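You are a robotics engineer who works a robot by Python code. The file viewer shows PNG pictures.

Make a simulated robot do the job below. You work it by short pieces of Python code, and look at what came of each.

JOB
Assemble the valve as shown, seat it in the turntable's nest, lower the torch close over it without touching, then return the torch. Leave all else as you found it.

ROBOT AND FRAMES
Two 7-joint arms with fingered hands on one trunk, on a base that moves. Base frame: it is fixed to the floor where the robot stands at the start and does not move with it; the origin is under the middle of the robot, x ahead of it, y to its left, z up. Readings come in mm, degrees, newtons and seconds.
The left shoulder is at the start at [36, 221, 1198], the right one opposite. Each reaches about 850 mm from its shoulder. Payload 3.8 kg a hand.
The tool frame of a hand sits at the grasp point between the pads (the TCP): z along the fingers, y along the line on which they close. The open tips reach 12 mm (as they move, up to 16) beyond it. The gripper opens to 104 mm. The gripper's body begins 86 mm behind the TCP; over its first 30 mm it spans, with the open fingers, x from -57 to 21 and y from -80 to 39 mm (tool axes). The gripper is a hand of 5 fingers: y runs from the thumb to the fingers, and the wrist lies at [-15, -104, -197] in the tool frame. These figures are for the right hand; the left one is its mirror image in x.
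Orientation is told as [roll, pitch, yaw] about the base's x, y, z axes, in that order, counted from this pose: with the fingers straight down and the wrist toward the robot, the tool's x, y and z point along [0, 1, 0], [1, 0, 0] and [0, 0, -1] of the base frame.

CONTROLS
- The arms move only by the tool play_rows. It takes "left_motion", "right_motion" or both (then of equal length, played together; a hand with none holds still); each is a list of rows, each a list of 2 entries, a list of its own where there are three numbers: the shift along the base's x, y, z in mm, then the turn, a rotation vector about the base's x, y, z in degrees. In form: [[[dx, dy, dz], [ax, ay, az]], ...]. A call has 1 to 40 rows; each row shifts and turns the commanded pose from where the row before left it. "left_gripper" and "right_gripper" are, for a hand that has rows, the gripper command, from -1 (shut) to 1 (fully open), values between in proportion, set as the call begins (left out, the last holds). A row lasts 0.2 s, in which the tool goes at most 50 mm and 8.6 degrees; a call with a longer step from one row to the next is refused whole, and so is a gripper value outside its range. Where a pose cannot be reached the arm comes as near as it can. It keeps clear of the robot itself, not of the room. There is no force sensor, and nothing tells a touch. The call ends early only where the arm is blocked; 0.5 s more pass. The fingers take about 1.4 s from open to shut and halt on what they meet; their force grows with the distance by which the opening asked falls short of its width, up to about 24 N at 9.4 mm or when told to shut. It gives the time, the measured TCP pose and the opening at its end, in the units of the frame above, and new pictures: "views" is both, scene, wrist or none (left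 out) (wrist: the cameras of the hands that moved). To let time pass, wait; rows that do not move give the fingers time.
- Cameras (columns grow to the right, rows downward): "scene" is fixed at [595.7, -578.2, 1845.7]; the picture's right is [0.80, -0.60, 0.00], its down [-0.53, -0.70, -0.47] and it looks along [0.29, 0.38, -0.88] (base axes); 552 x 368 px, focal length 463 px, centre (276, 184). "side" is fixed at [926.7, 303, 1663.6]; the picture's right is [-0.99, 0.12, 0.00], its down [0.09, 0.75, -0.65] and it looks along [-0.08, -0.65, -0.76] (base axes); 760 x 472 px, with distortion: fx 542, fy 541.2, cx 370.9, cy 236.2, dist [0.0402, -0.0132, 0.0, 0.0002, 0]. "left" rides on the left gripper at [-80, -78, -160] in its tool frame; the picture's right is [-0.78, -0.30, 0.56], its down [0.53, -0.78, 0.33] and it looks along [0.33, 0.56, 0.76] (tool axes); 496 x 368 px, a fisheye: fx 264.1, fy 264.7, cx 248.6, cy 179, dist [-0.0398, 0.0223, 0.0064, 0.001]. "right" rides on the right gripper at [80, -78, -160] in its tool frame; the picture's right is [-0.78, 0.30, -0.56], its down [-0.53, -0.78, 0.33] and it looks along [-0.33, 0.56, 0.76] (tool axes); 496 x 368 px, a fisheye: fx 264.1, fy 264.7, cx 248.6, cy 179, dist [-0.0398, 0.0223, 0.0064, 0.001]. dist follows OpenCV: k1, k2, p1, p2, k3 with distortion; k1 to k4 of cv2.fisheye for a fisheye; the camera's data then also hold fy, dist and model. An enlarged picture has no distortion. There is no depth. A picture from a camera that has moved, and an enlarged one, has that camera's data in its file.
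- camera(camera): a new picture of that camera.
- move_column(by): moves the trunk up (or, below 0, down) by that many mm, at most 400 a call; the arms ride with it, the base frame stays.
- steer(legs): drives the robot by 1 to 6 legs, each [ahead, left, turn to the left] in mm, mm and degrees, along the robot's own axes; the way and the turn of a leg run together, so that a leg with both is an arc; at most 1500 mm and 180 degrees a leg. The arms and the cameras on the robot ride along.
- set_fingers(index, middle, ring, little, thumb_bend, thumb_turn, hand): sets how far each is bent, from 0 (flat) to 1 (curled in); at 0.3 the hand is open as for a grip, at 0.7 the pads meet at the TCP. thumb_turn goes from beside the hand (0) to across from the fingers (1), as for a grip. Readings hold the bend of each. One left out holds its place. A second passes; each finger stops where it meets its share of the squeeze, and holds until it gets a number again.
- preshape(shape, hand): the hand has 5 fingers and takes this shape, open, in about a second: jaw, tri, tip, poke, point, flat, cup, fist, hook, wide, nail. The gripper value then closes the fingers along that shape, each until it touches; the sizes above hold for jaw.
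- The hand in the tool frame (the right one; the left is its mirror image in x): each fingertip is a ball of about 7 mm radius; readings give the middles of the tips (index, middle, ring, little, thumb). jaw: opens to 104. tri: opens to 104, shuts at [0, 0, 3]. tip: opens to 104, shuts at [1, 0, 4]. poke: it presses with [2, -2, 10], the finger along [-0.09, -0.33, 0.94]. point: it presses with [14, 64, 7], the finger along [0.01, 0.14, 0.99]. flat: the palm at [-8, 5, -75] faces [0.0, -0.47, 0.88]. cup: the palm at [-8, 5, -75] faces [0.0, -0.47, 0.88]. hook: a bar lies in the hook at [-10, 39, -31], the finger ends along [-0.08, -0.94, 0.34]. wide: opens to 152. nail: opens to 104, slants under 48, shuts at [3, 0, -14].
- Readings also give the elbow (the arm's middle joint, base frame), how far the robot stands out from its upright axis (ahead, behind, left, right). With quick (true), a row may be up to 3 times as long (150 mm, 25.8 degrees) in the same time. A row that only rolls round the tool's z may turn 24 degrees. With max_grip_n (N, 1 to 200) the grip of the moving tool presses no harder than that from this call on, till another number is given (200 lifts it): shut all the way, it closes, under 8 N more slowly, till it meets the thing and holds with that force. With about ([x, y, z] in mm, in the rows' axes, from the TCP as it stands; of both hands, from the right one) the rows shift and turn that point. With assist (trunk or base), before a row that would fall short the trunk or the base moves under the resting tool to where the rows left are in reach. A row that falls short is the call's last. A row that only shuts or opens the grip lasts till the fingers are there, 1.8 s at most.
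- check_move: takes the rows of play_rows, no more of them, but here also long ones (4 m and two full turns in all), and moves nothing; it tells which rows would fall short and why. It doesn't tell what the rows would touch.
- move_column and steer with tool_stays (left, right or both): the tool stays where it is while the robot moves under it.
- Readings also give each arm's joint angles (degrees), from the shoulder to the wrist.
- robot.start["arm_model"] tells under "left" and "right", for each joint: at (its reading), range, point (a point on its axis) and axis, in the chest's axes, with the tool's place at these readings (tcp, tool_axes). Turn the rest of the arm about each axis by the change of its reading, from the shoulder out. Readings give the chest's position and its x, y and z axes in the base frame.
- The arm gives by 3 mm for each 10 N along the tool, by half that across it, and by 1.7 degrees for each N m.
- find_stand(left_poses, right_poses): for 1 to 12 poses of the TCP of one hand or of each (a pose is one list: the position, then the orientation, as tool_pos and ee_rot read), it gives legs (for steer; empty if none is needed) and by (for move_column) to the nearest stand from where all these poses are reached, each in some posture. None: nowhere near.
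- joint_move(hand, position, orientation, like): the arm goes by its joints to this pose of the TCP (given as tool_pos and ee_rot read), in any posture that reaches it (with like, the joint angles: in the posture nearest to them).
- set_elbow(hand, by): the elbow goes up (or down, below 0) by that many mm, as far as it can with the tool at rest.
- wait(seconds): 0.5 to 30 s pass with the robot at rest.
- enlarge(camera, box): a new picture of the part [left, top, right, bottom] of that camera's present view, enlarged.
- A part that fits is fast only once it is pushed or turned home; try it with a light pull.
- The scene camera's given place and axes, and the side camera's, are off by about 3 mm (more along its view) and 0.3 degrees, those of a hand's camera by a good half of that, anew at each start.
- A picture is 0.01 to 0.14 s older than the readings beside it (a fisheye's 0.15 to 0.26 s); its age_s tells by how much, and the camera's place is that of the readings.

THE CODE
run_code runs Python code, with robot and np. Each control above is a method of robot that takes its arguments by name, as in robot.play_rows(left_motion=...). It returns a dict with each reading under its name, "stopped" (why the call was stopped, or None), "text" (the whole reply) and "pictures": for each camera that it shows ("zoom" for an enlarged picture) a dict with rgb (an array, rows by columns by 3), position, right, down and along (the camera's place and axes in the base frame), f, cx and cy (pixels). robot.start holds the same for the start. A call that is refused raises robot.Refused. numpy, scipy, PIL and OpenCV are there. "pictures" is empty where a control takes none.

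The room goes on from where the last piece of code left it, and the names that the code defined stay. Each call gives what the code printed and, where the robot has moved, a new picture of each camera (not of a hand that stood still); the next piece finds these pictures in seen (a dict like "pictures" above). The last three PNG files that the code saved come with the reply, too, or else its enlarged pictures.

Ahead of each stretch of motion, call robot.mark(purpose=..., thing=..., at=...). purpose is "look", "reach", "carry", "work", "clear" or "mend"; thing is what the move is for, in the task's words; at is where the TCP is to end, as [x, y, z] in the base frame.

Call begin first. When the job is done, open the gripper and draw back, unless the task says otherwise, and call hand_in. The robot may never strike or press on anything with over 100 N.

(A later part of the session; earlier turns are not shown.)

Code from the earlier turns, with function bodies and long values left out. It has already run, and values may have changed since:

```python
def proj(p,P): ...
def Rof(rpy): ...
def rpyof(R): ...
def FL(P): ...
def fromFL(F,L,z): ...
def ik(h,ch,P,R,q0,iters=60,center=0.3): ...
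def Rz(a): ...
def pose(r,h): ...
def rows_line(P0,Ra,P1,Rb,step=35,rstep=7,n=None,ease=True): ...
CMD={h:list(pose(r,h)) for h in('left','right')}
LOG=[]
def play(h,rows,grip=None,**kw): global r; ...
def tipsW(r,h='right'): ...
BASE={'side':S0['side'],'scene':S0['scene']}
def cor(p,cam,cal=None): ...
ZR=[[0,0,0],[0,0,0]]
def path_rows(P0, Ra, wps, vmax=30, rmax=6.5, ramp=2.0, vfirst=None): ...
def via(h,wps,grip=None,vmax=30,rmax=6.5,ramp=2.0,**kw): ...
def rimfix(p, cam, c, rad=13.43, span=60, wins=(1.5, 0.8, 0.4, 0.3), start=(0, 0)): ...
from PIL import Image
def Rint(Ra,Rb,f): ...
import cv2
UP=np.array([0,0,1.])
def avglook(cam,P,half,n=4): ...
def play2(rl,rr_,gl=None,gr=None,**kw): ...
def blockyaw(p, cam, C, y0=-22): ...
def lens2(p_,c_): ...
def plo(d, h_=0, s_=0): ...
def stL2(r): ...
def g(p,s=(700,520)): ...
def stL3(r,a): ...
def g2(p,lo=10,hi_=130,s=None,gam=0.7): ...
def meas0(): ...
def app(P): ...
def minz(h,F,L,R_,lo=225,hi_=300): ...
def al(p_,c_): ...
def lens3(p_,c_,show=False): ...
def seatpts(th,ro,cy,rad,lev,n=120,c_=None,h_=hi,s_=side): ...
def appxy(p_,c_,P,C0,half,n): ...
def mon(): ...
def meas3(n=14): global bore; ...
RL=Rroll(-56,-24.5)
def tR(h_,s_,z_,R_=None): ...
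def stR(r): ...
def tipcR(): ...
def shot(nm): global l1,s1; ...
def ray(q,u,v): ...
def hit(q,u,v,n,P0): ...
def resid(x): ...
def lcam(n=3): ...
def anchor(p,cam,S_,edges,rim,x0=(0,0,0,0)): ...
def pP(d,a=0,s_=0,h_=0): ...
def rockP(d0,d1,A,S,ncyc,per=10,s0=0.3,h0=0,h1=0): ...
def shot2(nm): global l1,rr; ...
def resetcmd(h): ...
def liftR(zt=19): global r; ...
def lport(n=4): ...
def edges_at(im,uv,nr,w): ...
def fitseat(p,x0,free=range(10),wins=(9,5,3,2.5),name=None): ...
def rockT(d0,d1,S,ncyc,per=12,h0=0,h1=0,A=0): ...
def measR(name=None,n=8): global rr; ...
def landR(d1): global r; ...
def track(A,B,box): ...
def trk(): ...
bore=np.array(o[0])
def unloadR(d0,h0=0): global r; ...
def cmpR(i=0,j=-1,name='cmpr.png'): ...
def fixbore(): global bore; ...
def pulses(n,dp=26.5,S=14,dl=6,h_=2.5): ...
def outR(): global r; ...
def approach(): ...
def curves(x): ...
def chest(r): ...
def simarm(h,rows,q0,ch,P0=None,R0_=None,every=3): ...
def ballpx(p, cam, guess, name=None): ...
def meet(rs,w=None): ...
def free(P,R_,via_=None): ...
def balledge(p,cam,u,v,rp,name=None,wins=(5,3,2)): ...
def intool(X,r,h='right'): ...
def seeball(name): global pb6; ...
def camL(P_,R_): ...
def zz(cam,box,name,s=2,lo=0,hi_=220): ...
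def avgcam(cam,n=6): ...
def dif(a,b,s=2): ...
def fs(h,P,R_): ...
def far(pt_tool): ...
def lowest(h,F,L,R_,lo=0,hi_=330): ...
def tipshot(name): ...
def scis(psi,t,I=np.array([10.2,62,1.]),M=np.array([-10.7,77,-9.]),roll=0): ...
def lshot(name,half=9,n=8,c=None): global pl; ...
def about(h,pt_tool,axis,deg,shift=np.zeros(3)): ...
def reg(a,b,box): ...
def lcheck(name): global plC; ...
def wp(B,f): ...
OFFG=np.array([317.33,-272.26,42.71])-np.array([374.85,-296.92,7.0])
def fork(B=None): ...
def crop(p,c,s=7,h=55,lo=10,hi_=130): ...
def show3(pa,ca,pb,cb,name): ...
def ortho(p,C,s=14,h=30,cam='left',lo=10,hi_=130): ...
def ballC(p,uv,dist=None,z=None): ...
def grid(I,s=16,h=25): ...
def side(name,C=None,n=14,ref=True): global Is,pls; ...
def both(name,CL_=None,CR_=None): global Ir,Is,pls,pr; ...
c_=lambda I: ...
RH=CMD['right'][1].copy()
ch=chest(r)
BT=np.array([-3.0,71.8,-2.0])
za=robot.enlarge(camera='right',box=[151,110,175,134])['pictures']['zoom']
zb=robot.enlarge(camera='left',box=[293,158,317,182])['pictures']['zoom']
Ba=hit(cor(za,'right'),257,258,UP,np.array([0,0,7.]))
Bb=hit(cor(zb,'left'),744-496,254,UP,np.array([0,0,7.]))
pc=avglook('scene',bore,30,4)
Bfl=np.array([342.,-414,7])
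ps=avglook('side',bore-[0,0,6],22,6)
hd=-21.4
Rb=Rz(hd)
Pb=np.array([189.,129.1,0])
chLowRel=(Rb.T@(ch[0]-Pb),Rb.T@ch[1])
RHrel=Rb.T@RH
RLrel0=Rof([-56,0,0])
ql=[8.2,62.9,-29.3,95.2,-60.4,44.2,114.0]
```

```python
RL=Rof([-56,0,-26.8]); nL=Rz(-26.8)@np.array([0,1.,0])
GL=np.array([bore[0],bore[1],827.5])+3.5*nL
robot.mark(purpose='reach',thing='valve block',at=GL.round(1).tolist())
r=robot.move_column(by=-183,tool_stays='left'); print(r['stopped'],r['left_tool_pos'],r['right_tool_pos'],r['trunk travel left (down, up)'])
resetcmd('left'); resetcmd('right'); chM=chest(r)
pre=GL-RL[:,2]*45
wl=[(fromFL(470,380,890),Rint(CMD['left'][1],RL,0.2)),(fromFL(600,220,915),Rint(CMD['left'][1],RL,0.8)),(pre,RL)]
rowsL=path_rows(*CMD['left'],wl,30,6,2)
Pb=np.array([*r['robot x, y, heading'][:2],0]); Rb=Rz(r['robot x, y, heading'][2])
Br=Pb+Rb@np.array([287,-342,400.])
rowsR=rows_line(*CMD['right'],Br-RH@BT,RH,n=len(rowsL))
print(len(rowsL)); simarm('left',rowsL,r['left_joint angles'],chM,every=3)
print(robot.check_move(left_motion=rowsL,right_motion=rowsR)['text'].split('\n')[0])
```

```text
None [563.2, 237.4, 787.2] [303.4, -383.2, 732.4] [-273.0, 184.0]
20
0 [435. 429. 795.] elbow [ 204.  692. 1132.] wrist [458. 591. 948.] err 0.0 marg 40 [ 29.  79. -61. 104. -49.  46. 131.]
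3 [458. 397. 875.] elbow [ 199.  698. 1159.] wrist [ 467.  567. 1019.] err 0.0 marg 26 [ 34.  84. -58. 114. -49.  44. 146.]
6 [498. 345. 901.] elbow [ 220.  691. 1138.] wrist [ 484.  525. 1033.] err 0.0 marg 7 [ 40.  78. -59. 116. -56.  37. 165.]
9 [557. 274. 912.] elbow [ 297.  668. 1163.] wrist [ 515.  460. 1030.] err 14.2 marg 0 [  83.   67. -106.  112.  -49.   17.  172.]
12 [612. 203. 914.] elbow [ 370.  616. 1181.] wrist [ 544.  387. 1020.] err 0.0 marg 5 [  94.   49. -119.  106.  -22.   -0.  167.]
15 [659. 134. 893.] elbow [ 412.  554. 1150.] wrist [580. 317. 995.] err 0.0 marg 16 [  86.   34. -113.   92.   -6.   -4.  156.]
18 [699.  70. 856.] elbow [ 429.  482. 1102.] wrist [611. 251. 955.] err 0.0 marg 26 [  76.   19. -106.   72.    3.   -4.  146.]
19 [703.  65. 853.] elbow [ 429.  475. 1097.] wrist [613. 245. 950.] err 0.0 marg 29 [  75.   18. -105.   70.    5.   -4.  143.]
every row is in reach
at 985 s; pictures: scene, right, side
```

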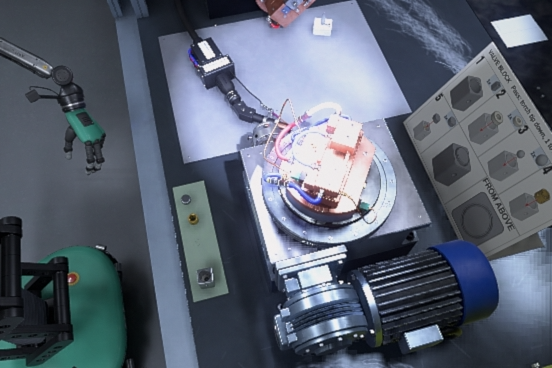

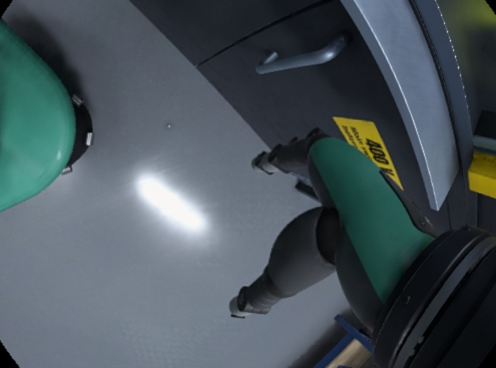

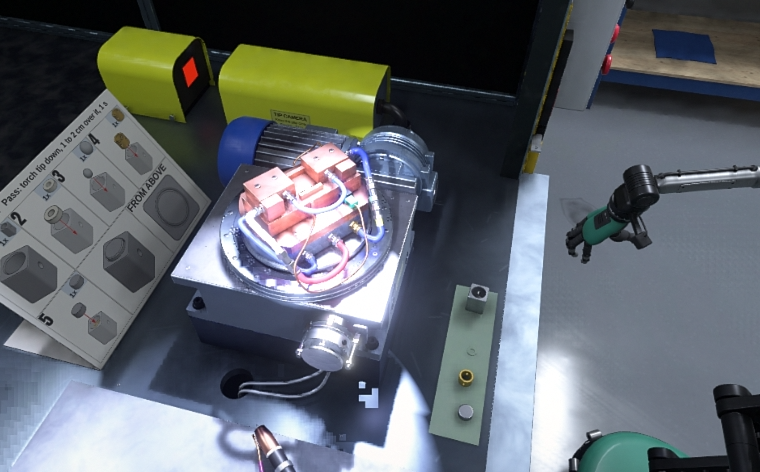

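```python
wl=[(fromFL(475,370,875),Rint(CMD['left'][1],RL,0.15)),(fromFL(605,210,900),Rint(CMD['left'][1],RL,0.7)),(GL-RL[:,2]*55,RL),(GL,RL)]
rowsL=path_rows(*CMD['left'],wl,30,6,3)
rowsR=rows_line(*CMD['right'],Br-RH@BT,RH,n=len(rowsL)-4)+[ZR]*4
t_=robot.check_move(left_motion=rowsL,right_motion=rowsR)['text'].split('\n')[0]; print(len(rowsL),t_)
if 'every row' in t_:
    r=play2(rowsL,rowsR,max_grip_n=200)
    print(r['left_joint angles'],r['left_fingertips'],np.round([FL(t) for t in tipsW(r,'left')]))
    ps=avglook('side',bore-[0,0,10],34,3); Image.fromarray(ps['rgb']).resize((1520,944)).save('c5_g1.png')
```

```text
22 every row is in reach
left cmd [ 659.2 -236.3  827.5] [-56.    0.  -26.8] read [658.6, -237.1, 826.6] [-56.0, -0.1, -26.9] gap 64.3
right cmd [ 275.  -270.9  438. ] [-11.9  34.  -19.9] read [273.8, -270.3, 437.0] [-11.8, 34.1, -19.9] gap 100.8
t 990.0 stopped None
[71.9, 10.5, -104.3, 62.5, -10.6, -4.4, 157.2] [[-8.8, 38.8, 3.8], [9.5, 39.5, 4.0], [25.2, -6.7, -55.3], [37.0, -8.6, -62.4], [0.1, -39.6, 2.8]] [[737.  15. 832.]
 [739.  25. 817.]
 [698.  87. 837.]
 [697.  99. 831.]
 [660.  28. 825.]]
at 990 s; pictures: scene, right, left, side, c5_g1.png
```

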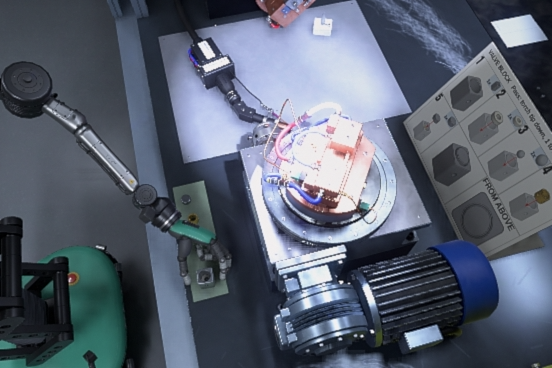

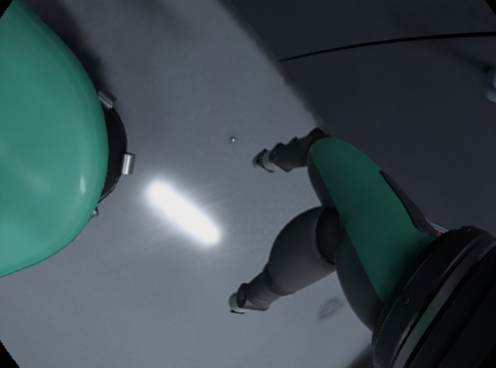

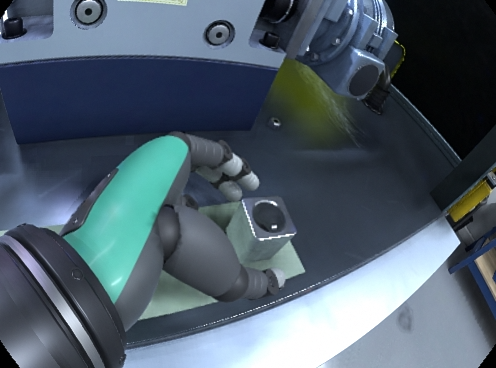

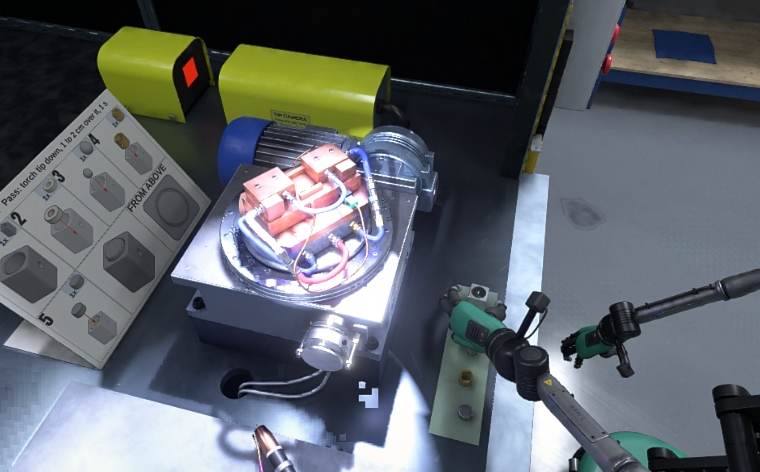

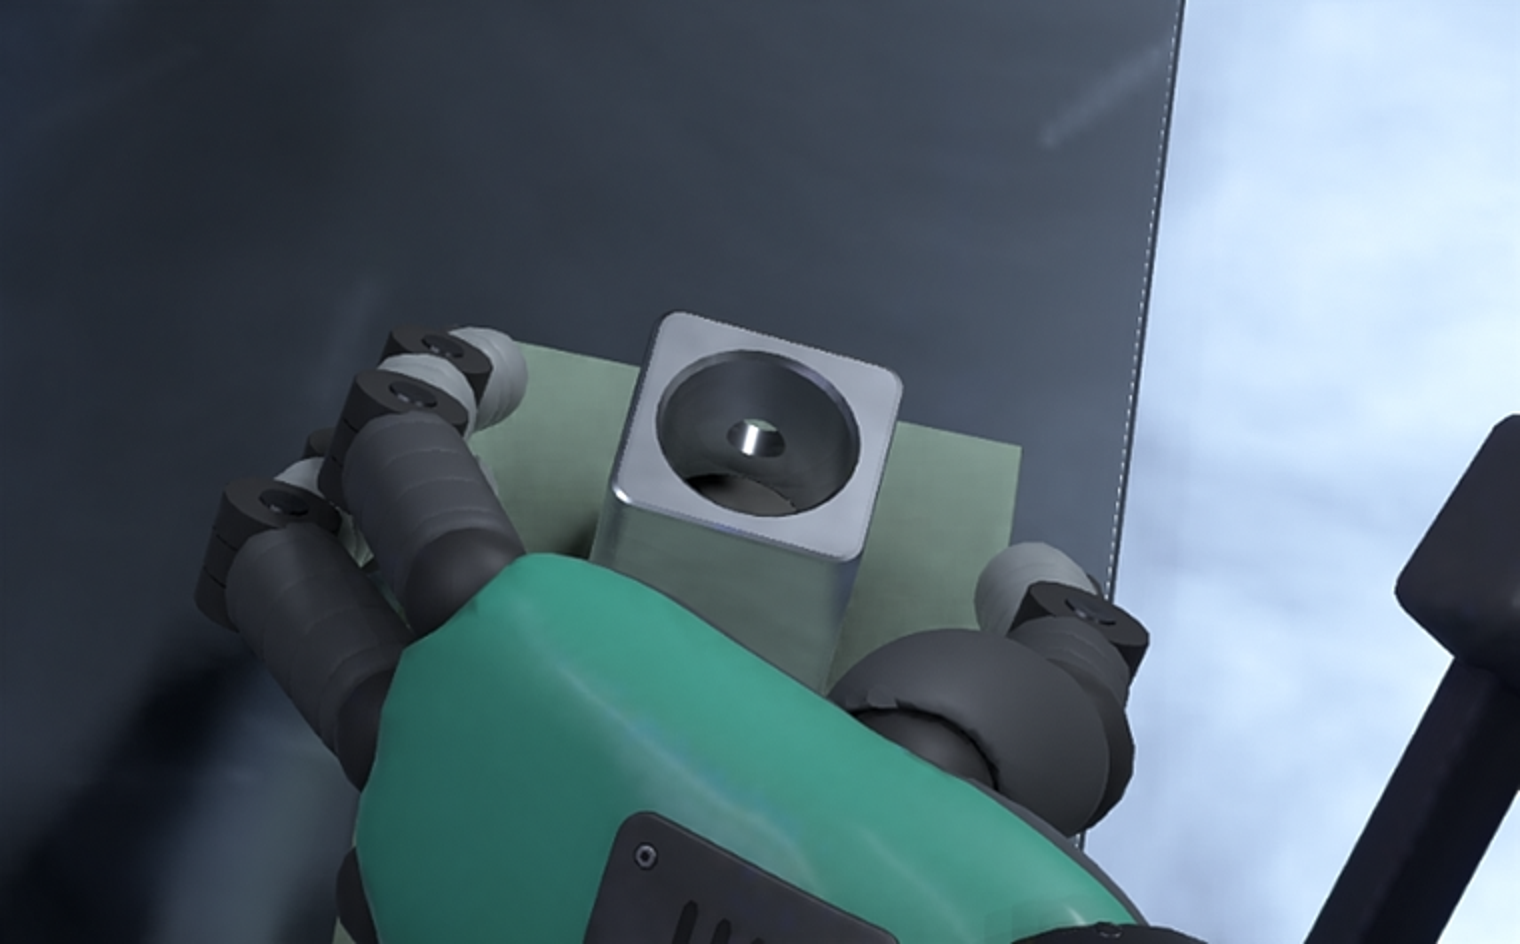

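```python
r=play('left',[ZR],grip=-1)
p0=avglook('left',bore,30,4); PL0,RL0=pose(r,'left')
robot.mark(purpose='carry',thing='valve block',at=(GL+UP*12).round(1).tolist())
r=robot.move_column(by=8); print(r['stopped'],r['left_tool_pos'],r['left_finger_gap'],r['left_fingertips'])
resetcmd('left'); resetcmd('right'); CMD['left'][1]=RL.copy(); CMD['right'][1]=RH.copy()
r=play('left',[[[0,0,1.5],[0,0,0]],[[0,0,2.5],[0,0,0]]])
PL1,RL1=pose(r,'left')
p1=avglook('left',bore+PL1-PL0,30,4)
Image.fromarray(np.hstack([g2(p0,0,220,2,0.9),g2(p1,0,220,2,0.9)])).save('c5_g2.png')
ps=avglook('side',bore+PL1-PL0-[0,0,6],22,6); print(rimfix(ps,'side',bore+PL1-PL0,wins=(2,1.2,0.8,0.4)),bore+PL1-PL0)
```

```text
t 992.1 stop None | cmd [ 659.21 -236.31  827.5 ] [-56.    0.  -26.8] | read [ 660.9 -236.7  826.1] [-56.0, -0.2, -26.8] gap 26.5
 tips [[-7.3, 20.2, 3.9], [9.1, 19.9, 3.6], [24.7, -6.3, -60.0], [35.3, -7.3, -66.9], [-0.5, -21.9, 2.6]] q [71.9, 10.7, -104.2, 62.7, -10.7, -4.5, 157.2]
None [659.9, -236.1, 832.6] 25.5 [[-7.3, 20.2, 3.9], [9.1, 19.9, 3.6], [25.5, -5.1, -65.4], [37.5, -4.2, -70.9], [1.0, -23.2, 3.5]]
t 993.8 stop None | cmd [ 659.9 -236.1  836.6] [-56.    0.  -26.8] | read [ 659.  -236.8  837.1] [-55.9, -0.1, -26.8] gap 25.5
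 tips [[-7.3, 20.2, 3.9], [9.1, 19.9, 3.6], [25.4, -4.9, -65.2], [37.5, -4.2, -70.9], [1.0, -23.2, 3.5]] q [66.6, 11.5, -95.2, 62.7, 37.6, -5.9, 100.7]
(array([ 655.71, -237.54,  856.34]), np.float64(0.0188869124014109)) [ 655.74 -239.53  856.34]
at 994 s; pictures: scene, right, left, side, c5_g2.png
```

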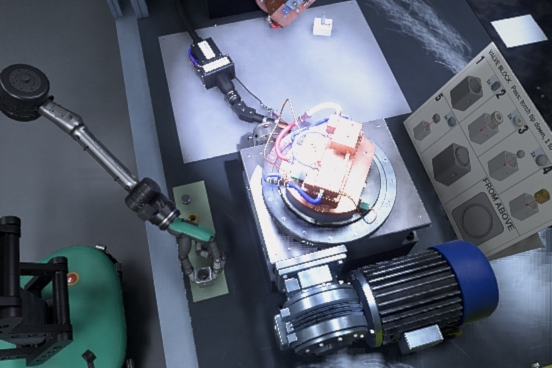

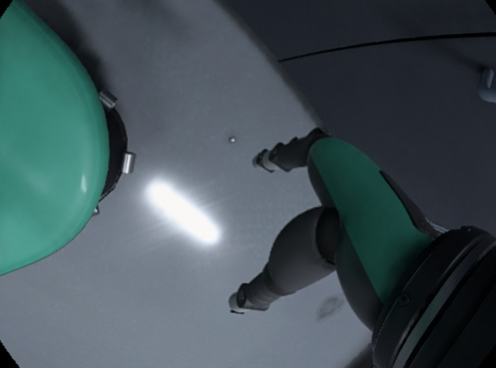

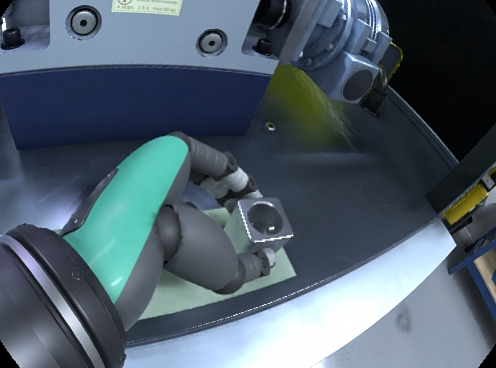

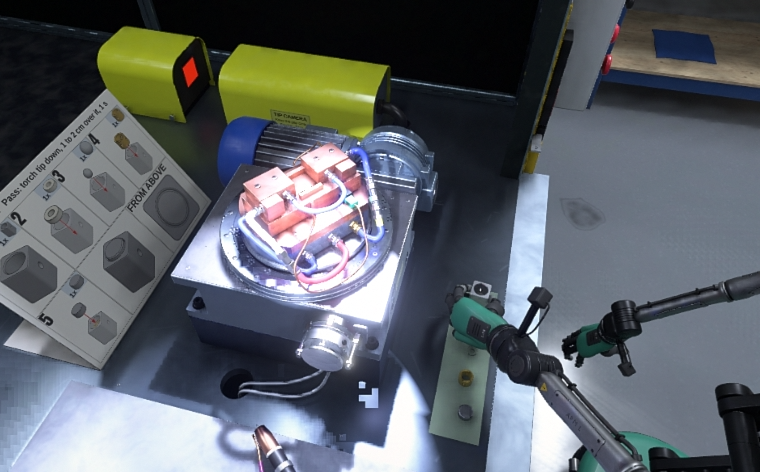

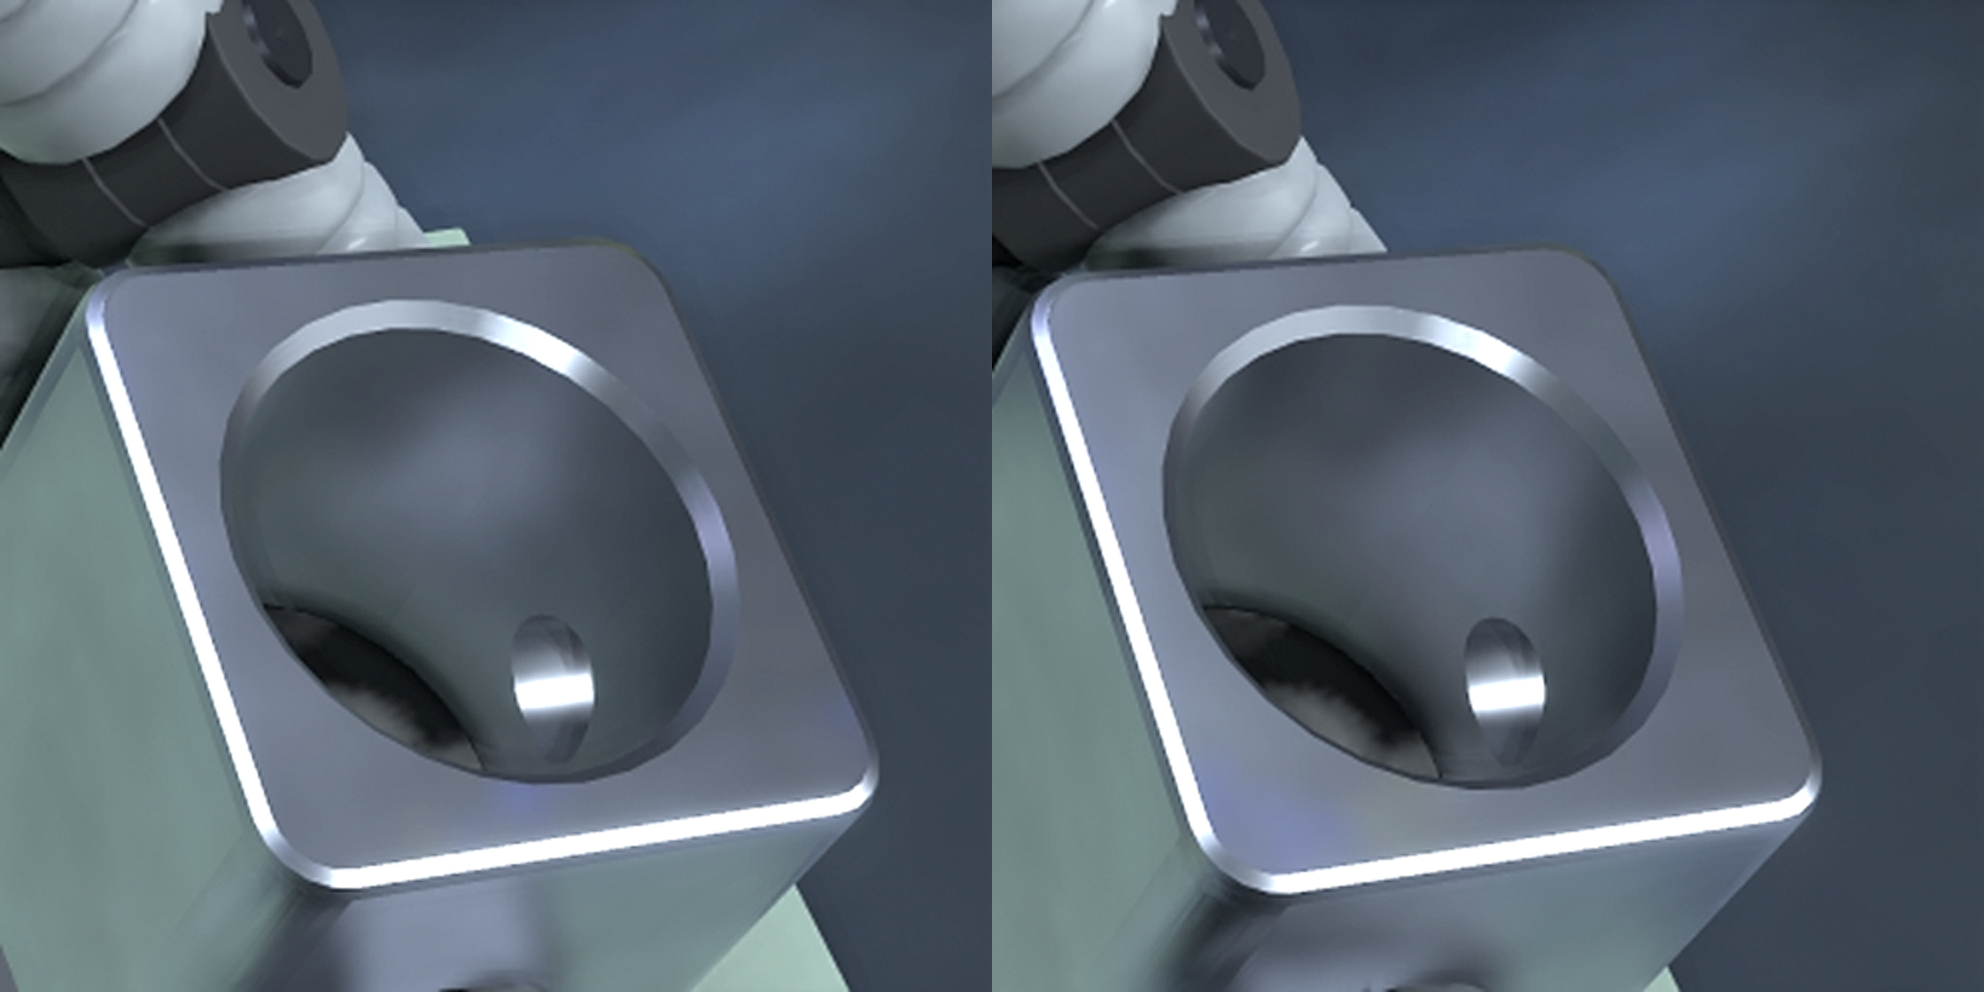

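```python
c0=bore+PL1-PL0
oS=rimfix(ps,'side',c0,wins=(2,1.2,0.8,0.4)); p1=avglook('left',c0,30,5); oL=rimfix(p1,'left',c0,wins=(2,1.2,0.8,0.4)); print(oS,oL)
def tri2(o1,x1,o2,x2):
    d1=(x1-o1)/np.linalg.norm(x1-o1); d2=(x2-o2)/np.linalg.norm(x2-o2)
    s=np.linalg.lstsq(np.c_[d1,-d2],o2-o1,rcond=None)[0]; a=o1+s[0]*d1; b=o2+s[1]*d2; return (a+b)/2,np.linalg.norm(a-b)
print(tri2(cor(ps,'side')['position'],oS[0],cor(p1,'left')['position'],oL[0]))
boreL=RL1.T@(np.array(oL[0])-PL1); print('bore in left tool',boreL,'offset world',np.array(oL[0])-PL1)
Pb=np.array([*r['robot x, y, heading'][:2],0]); hd=r['robot x, y, heading'][2]; Rb=Rz(hd); trav=-r['trunk travel left (down, up)'][0]; print(trav)
RLh=Rof([-56,0,hd-25]); PLh=Pb+Rb@np.array([378,-148,272+trav])
f1=FL(CMD['left'][0])
wl=[(fromFL(665,30,862),RL),(fromFL(550,40,862),Rint(RL,RLh,0.35)),(fromFL(508,42,770),Rint(RL,RLh,0.7)),(PLh,RLh)]
rowsL=path_rows(*CMD['left'],wl,24,5,3); print(len(rowsL),FL(PLh))
simarm('left',rowsL,r['left_joint angles'],chest(r),every=3)
print(robot.check_move(left_motion=rowsL)['text'].split('\n')[0])
```

```text
(array([ 655.71, -237.54,  856.34]), np.float64(0.0188869124014109)) (array([ 657.51, -238.76,  856.34]), np.float64(0.12208144748325304))
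(array([ 656.78, -235.48,  859.82]), np.float64(0.4777317421320489))
bore in left tool [-17.29  -0.42  -8.78] offset world [-1.49 -1.96 19.24]
281.0
23 [506.44  46.11 553.  ]
0 [697.  28. 840.] elbow [ 417.  444. 1065.] wrist [608. 208. 937.] err 0.0 marg 35 [ 66.  12. -94.  64.  38.  -6. 100.]
3 [650.  31. 862.] elbow [ 393.  483. 1041.] wrist [563. 213. 960.] err 0.0 marg 43 [ 59.  20. -84.  81.  30. -17.  99.]
6 [572.  38. 862.] elbow [ 360.  518. 1020.] wrist [499. 226. 960.] err 0.0 marg 47 [ 51.  27. -81.  97.  23. -22.  98.]
9 [525.  41. 835.] elbow [ 342.  529. 1009.] wrist [468. 234. 933.] err 0.0 marg 44 [ 46.  30. -83. 100.  22. -19.  95.]
12 [508.  43. 756.] elbow [338. 509. 995.] wrist [465. 239. 854.] err 0.0 marg 49 [ 45.  26. -89.  86.  22.  -5.  90.]
15 [507.  45. 687.] elbow [341. 472. 983.] wrist [471. 242. 785.] err 0.0 marg 41 [ 44.  18. -95.  68.  23.   8.  90.]
18 [507.  46. 615.] elbow [332. 396. 968.] wrist [477. 245. 713.] err 0.0 marg 26 [  41.    3. -103.   36.   21.   26.   95.]
21 [506.  46. 557.] elbow [303. 318. 965.] wrist [477. 245. 695.] err 38.2 marg 3 [  37.  -13. -115.    5.   27.   40.  100.]
22 [506.  46. 553.] elbow [303. 317. 965.] wrist [478. 243. 696.] err 44.0 marg 3 [  38.  -13. -119.    5.   31.   40.  100.]
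left hand would fall short: row 20, 21, 22, 23 (row 20: the arm is stretched; short by 5.0 mm and 0.0 degrees; the last pose is in reach with the trunk moved by -100.0 mm; with assist the robot looks for a place from which the rows are in reach)
at 994 s; pictures: scene, side, 5137_zoom.png, 5139_zoom.png, 5141_zoom.png
```

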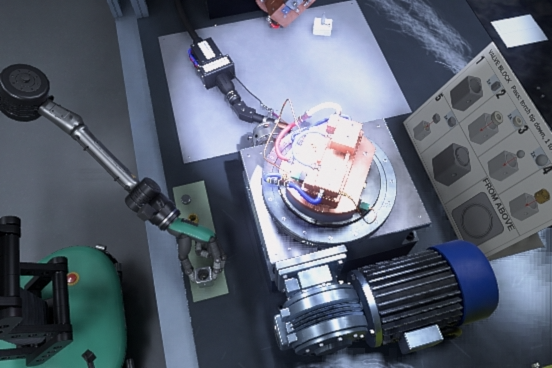

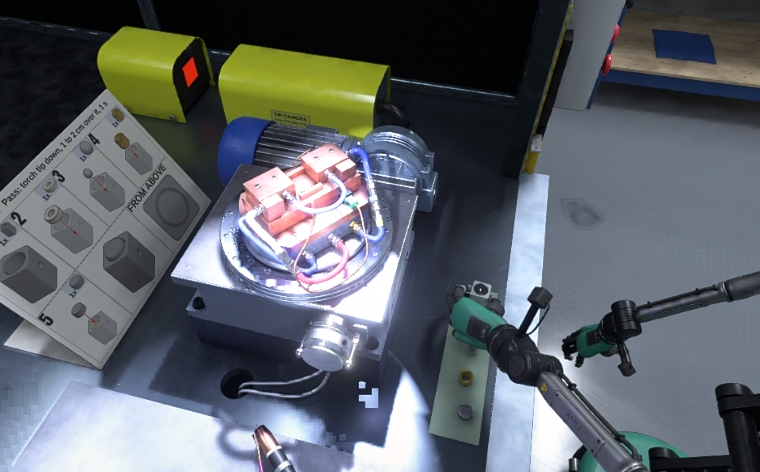

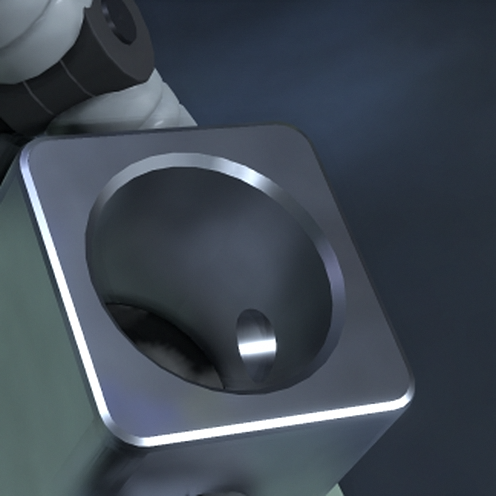

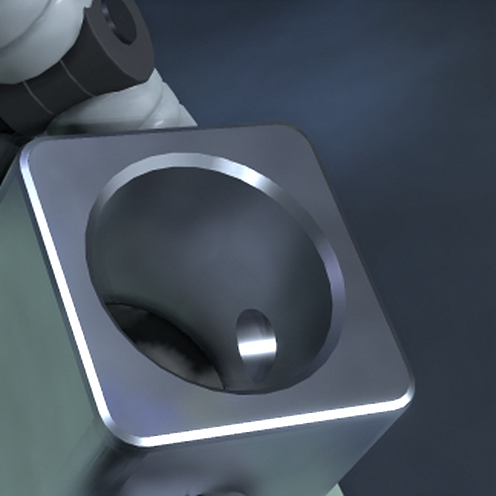

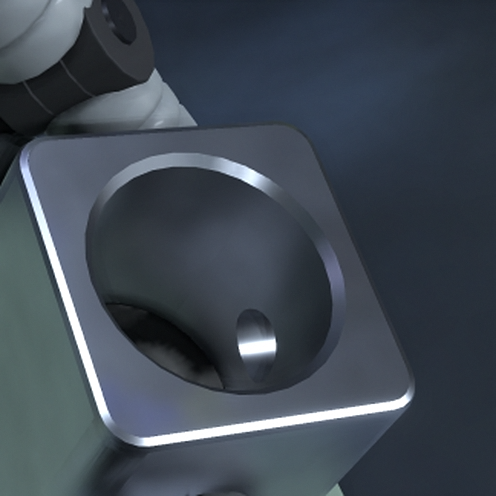

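```python
PLh=Pb+Rb@np.array([378,-148,700.])
wl=[(fromFL(665,30,862),RL),(fromFL(550,40,862),Rint(RL,RLh,0.35)),(fromFL(508,42,780),Rint(RL,RLh,0.75)),(PLh,RLh)]
robot.mark(purpose='mend',thing='valve block, down to the steel ball',at=PLh.round(1).tolist())
r=via('left',wl,vmax=24,rmax=5,ramp=3)
# ball from the right camera, now 430 mm above it
pz=avglook('right',Bfl,12,4); Image.fromarray(g2(pz,0,140,2)).save('c5_f1.png'); print(proj(cor(pz,'right'),Bfl))
p1=avglook('left',pose(r,'left')[0]+pose(r,'left')[1]@boreL,30,3); Image.fromarray(g2(p1,0,220,2,0.9)).save('c5_g3.png')
```

```text
t 997.5 stop None | cmd [ 486.94 -146.62  700.  ] [-56.   -0.  -46.4] | read [ 486.2 -148.4  701. ] [-56.1, -0.3, -46.5] gap 24.5
 tips [[-9.1, 18.8, 4.1], [8.7, 18.7, 3.9], [25.4, -4.9, -65.2], [37.5, -4.2, -70.9], [0.7, -24.1, 3.0]] q [49.8, 18.1, -101.3, 69.2, 24.4, 9.5, 93.2]
[[260.67 258.49]]
at 998 s; pictures: scene, left, side, c5_f1.png, c5_g3.png
```

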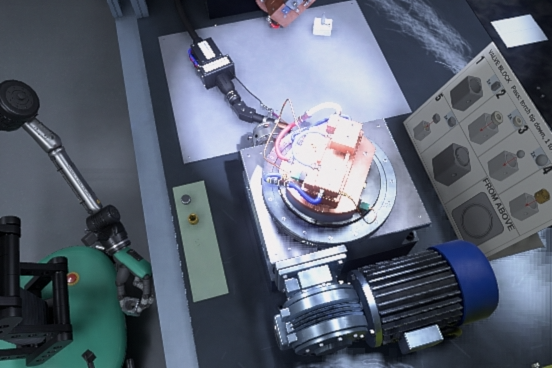

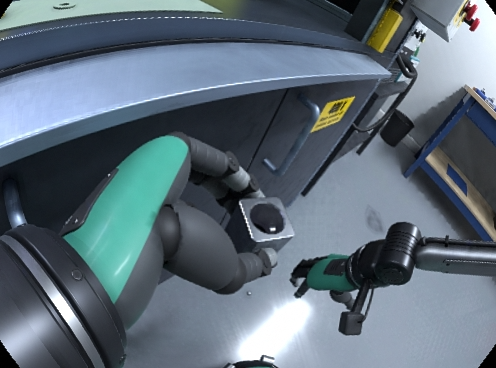

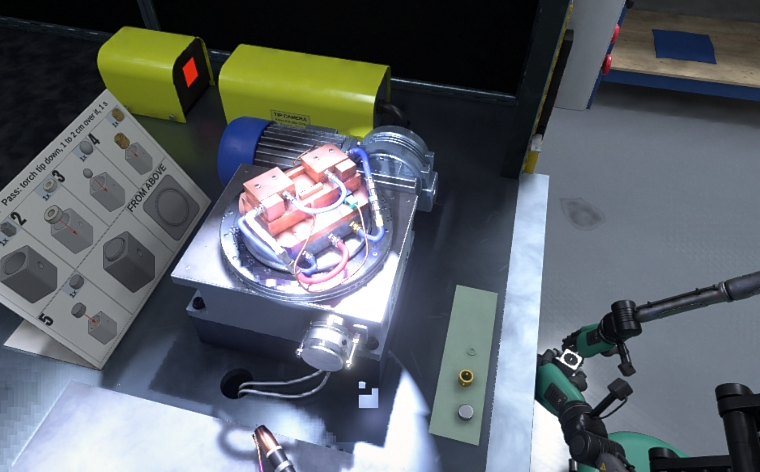

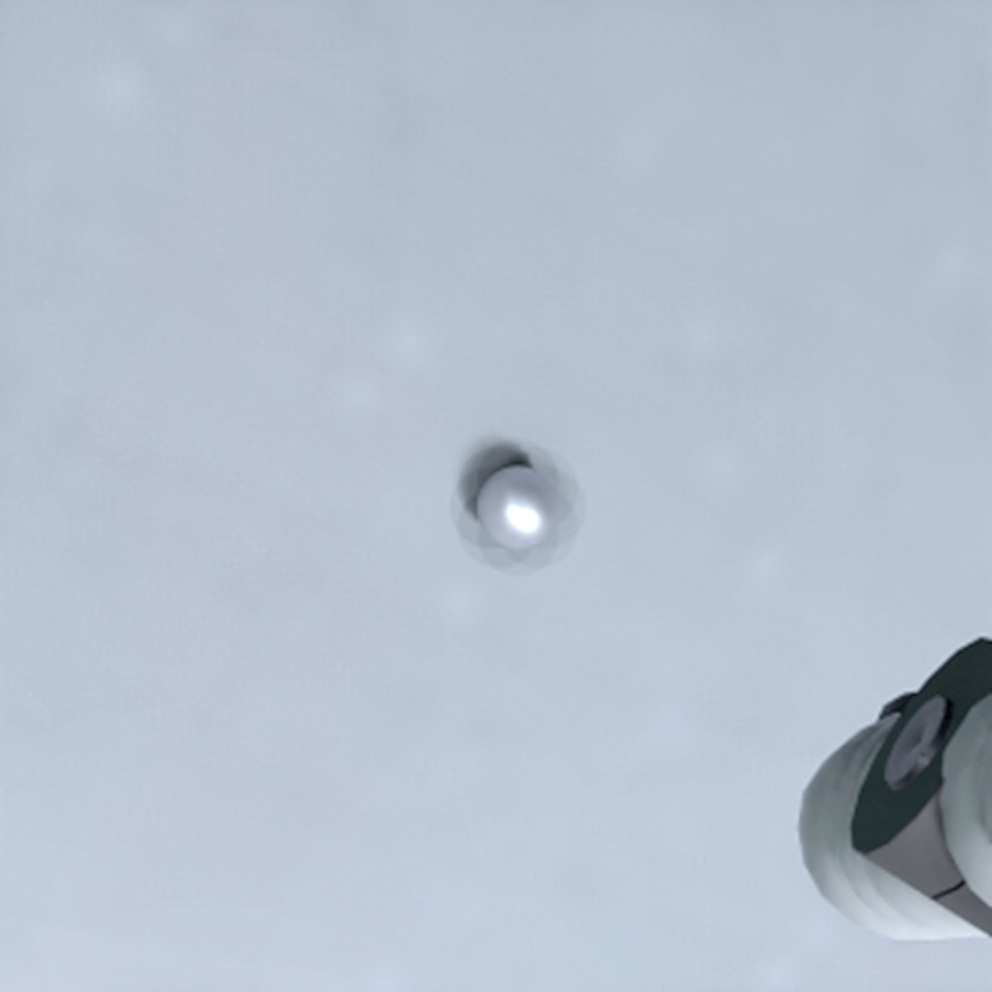

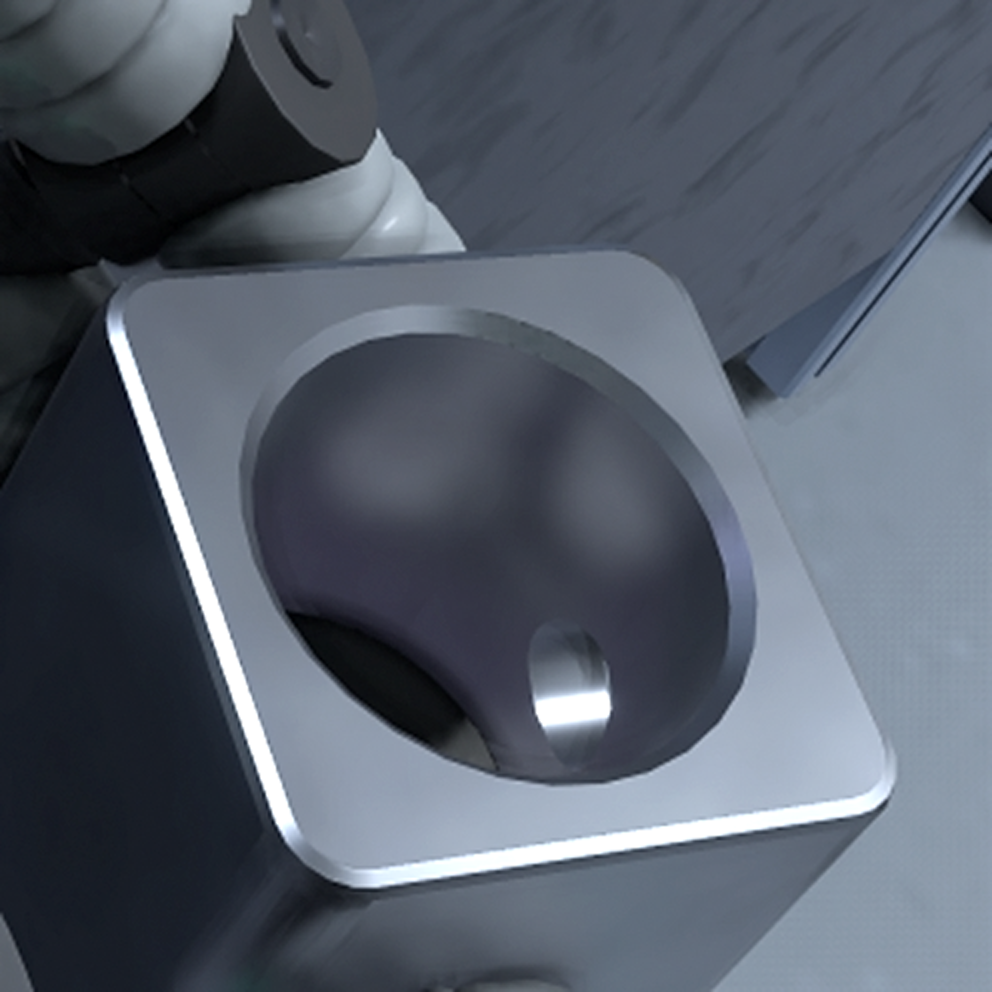

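```python
Bfl=hit(cor(pz,'right'),260,254,UP,np.array([0,0,7.])); print(Bfl)
Pb=np.array([*r['robot x, y, heading'][:2],0]); hd=r['robot x, y, heading'][2]
hd2=hd+25; Pb2=Bfl-Rz(hd2)@np.array([274,-331,7.]); D_=Rz(hd).T@(Pb2-Pb); th=np.radians(25)
V=np.array([[np.sin(th),-(1-np.cos(th))],[1-np.cos(th),np.sin(th)]])/th; al=np.linalg.solve(V,D_[:2]); print(Pb2,D_,al)
robot.mark(purpose='mend',thing='steel ball on the floor',at=(Bfl+Rz(25)@OFFG+UP*100).round(1).tolist())
r=robot.steer(legs=[[float(al[0]),float(al[1]),25]])
print(r['stopped'],r['robot x, y, heading'],r['left_finger_gap'],FL(r['left_tool_pos']),FL(r['right_tool_pos']))
Pb=np.array([*r['robot x, y, heading'][:2],0]); hd=r['robot x, y, heading'][2]; print('ball rel',Rz(hd).T@(Bfl-Pb))
```

```text
[ 343.32 -413.15    7.  ]
[  49.08 -100.01    0.  ] [ -46.68 -264.37    0.  ] [-103.61 -249.97]
None [50.9, -100.3, 3.1] 23.9 [485.62 -49.17 700.5 ] [ 428.3  -286.74  443.8 ]
ball rel [ 275.07 -328.21    7.  ]
at 1000 s; pictures: scene, right, left, side
```

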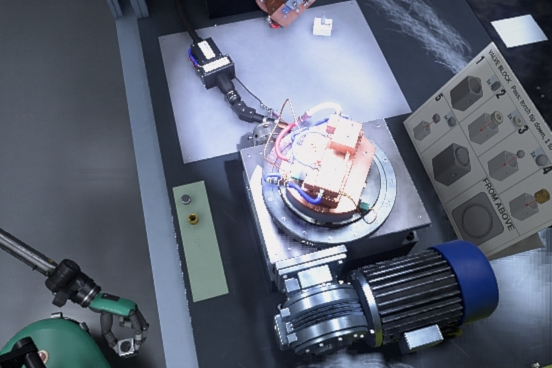

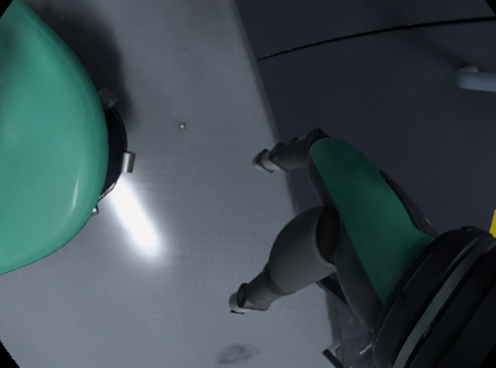

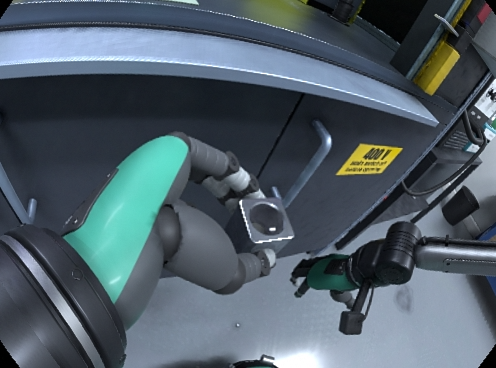

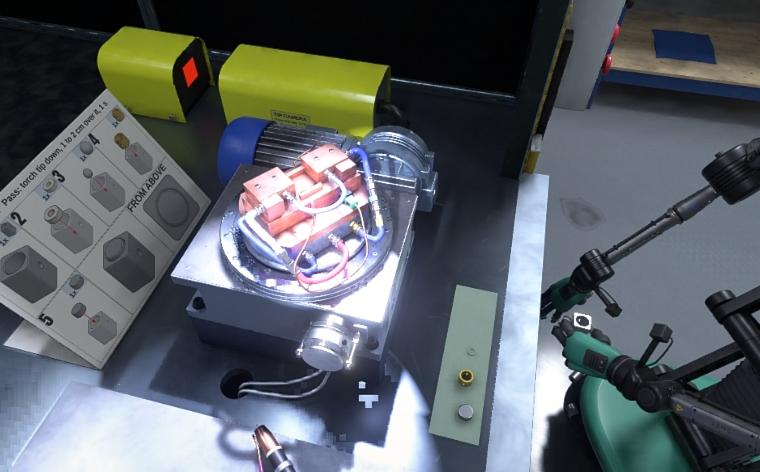

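```python
def blockshot():
    return robot.enlarge(camera='left',box=[222,180,312,270])['pictures']['zoom']
b0=blockshot()
r=robot.move_column(by=float(r['trunk travel left (down, up)'][0]))
print(r['stopped'],r['trunk travel left (down, up)'],r['left_finger_gap'],r['left_tool_pos'],r['left_ee_rot'],r['right_tool_pos'],r['right_ee_rot'])
r=robot.preshape(shape='wide',hand='right')
r=robot.set_fingers(hand='right',index=0.27,thumb_bend=0.35)
print(r['text'])
b1=blockshot(); Image.fromarray(np.hstack([g2(b0,0,200,2,0.8),g2(b1,0,200,2,0.8)])).save('c5_g4.png')
resetcmd('left'); resetcmd('right')
```

```text
None [0.0, 456.0] 24.2 [431.9, -226.2, 421.8] [-55.9, -0.7, -22.1] [289.8, -424.2, 164.6] [-12.2, 34.3, 4.2]
clock: 1006.0
left_tool_pos: [431.9, -226.1, 421.1]
left_ee_rot: [-56.0, -0.4, -22.0]
left_finger_gap: 24.4
left_shape: tri
left_bend: [0.61, 0.61, 1.0, 1.0, 0.58, 1.0]
left_fingertips: [[-7.4, 18.8, 4.3], [9.8, 19.0, 2.4], [25.4, -4.9, -65.2], [37.5, -4.2, -70.9], [1.1, -24.3, 2.7]]
left_joint angles: [48.5, 30.7, -76.5, 102.0, 29.7, -13.3, 62.1]
left_elbow: [272.2, 261.3, 618.3]
right_tool_pos: [290.8, -424.7, 164.1]
right_ee_rot: [-12.2, 34.4, 4.2]
right_finger_gap: 102.4
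right_shape: fingers
right_bend: [0.27, 0.16, 0.13, 0.0, 0.33, 1.0]
right_fingertips: [[6.8, 65.4, 0.9], [-11.0, 83.4, -13.2], [-28.4, 84.3, -16.8], [-46.3, 77.0, -36.1], [-16.2, -49.9, 1.4]]
right_joint angles: [-3.4, 22.0, -7.6, 83.9, 4.3, -45.8, 7.8]
right_elbow: [90.0, -424.5, 629.9]
trunk travel left (down, up): [0.0, 456.0]
robot x, y, heading: [51.0, -99.8, 3.1]
stands out: [448.0, 367.0, 414.0, 390.0]
chest position: [168.8, -91.8, 890.3]
chest axes: [[0.857, 0.0446, -0.5133], [-0.0519, 0.9987, 0.0001], [0.5126, 0.0265, 0.8582]]
at 1006 s; pictures: scene, right, left, side, c5_g4.png
```

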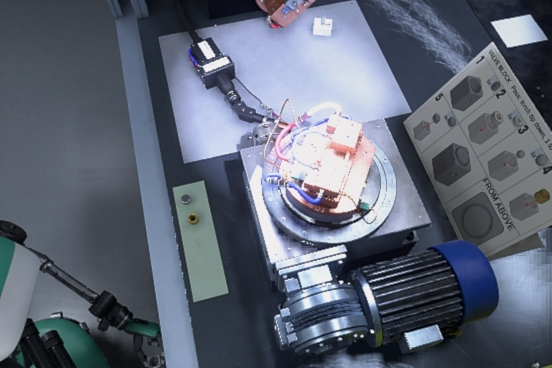

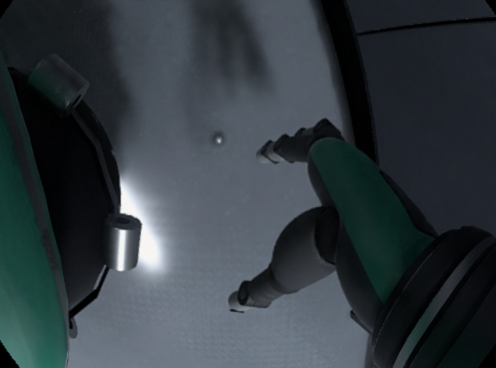

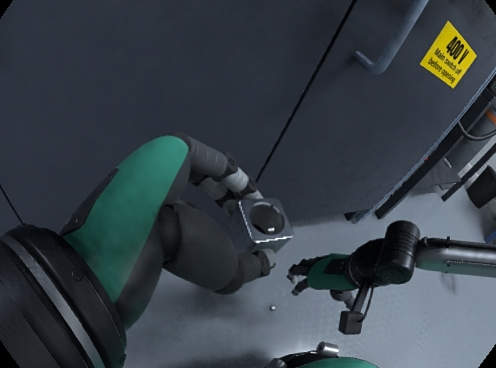

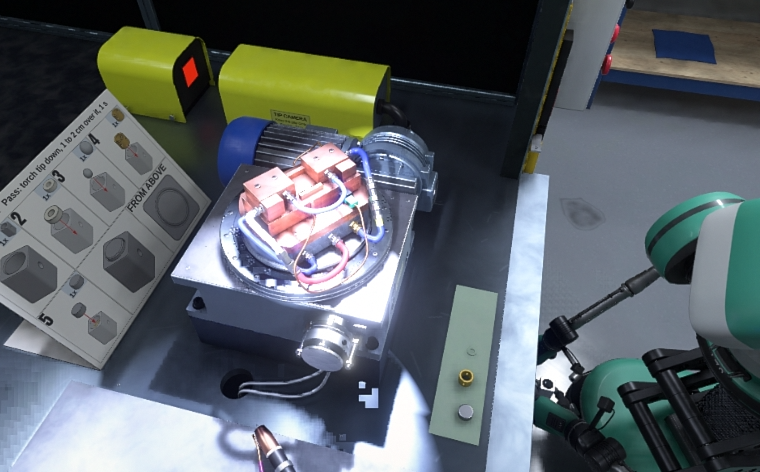

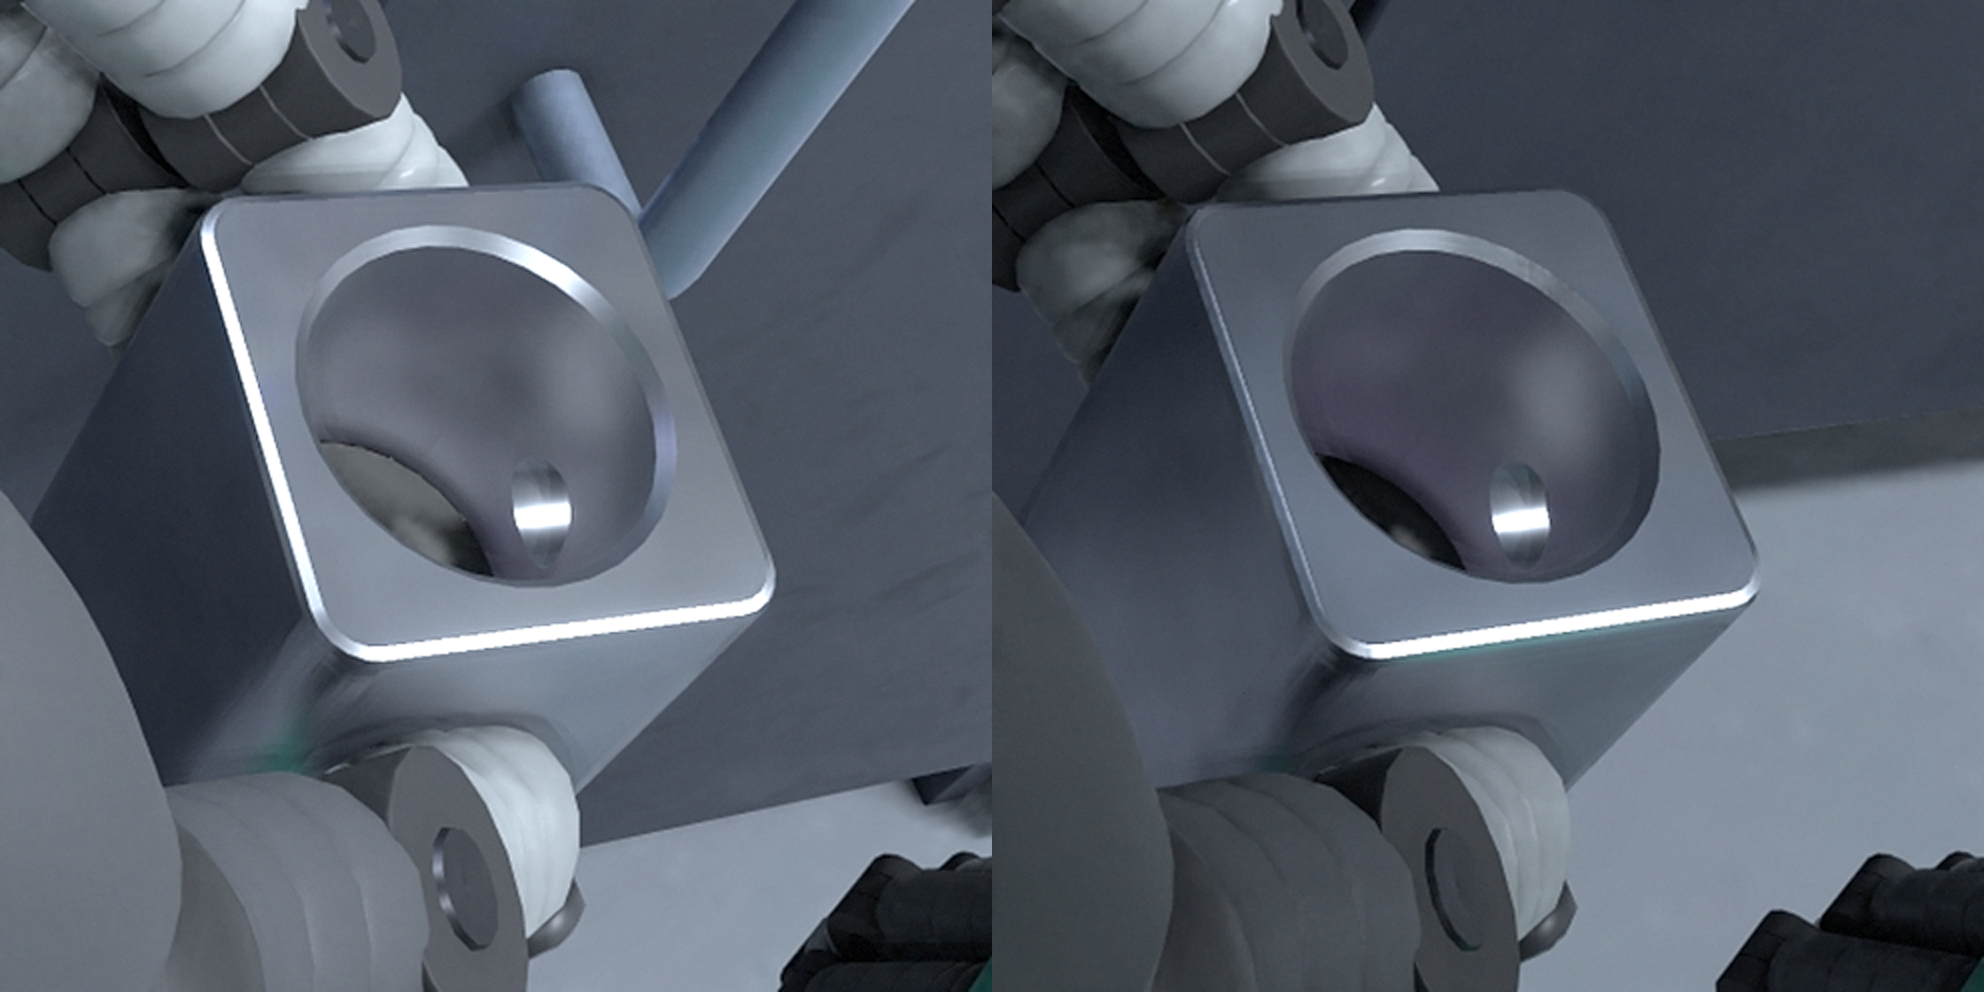

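```python
p=avglook('right',Bfl,22,8); uv=proj(cor(p,'right'),Bfl)[0]; print(uv, 7*p['f']/np.linalg.norm(Bfl-p['position']))
Image.fromarray(g2(p,0,110,2)).save('c5_h9.png')
```

```text
[265.77 267.04] 38.661818871381946
at 1006 s; pictures: c5_h9.png
```

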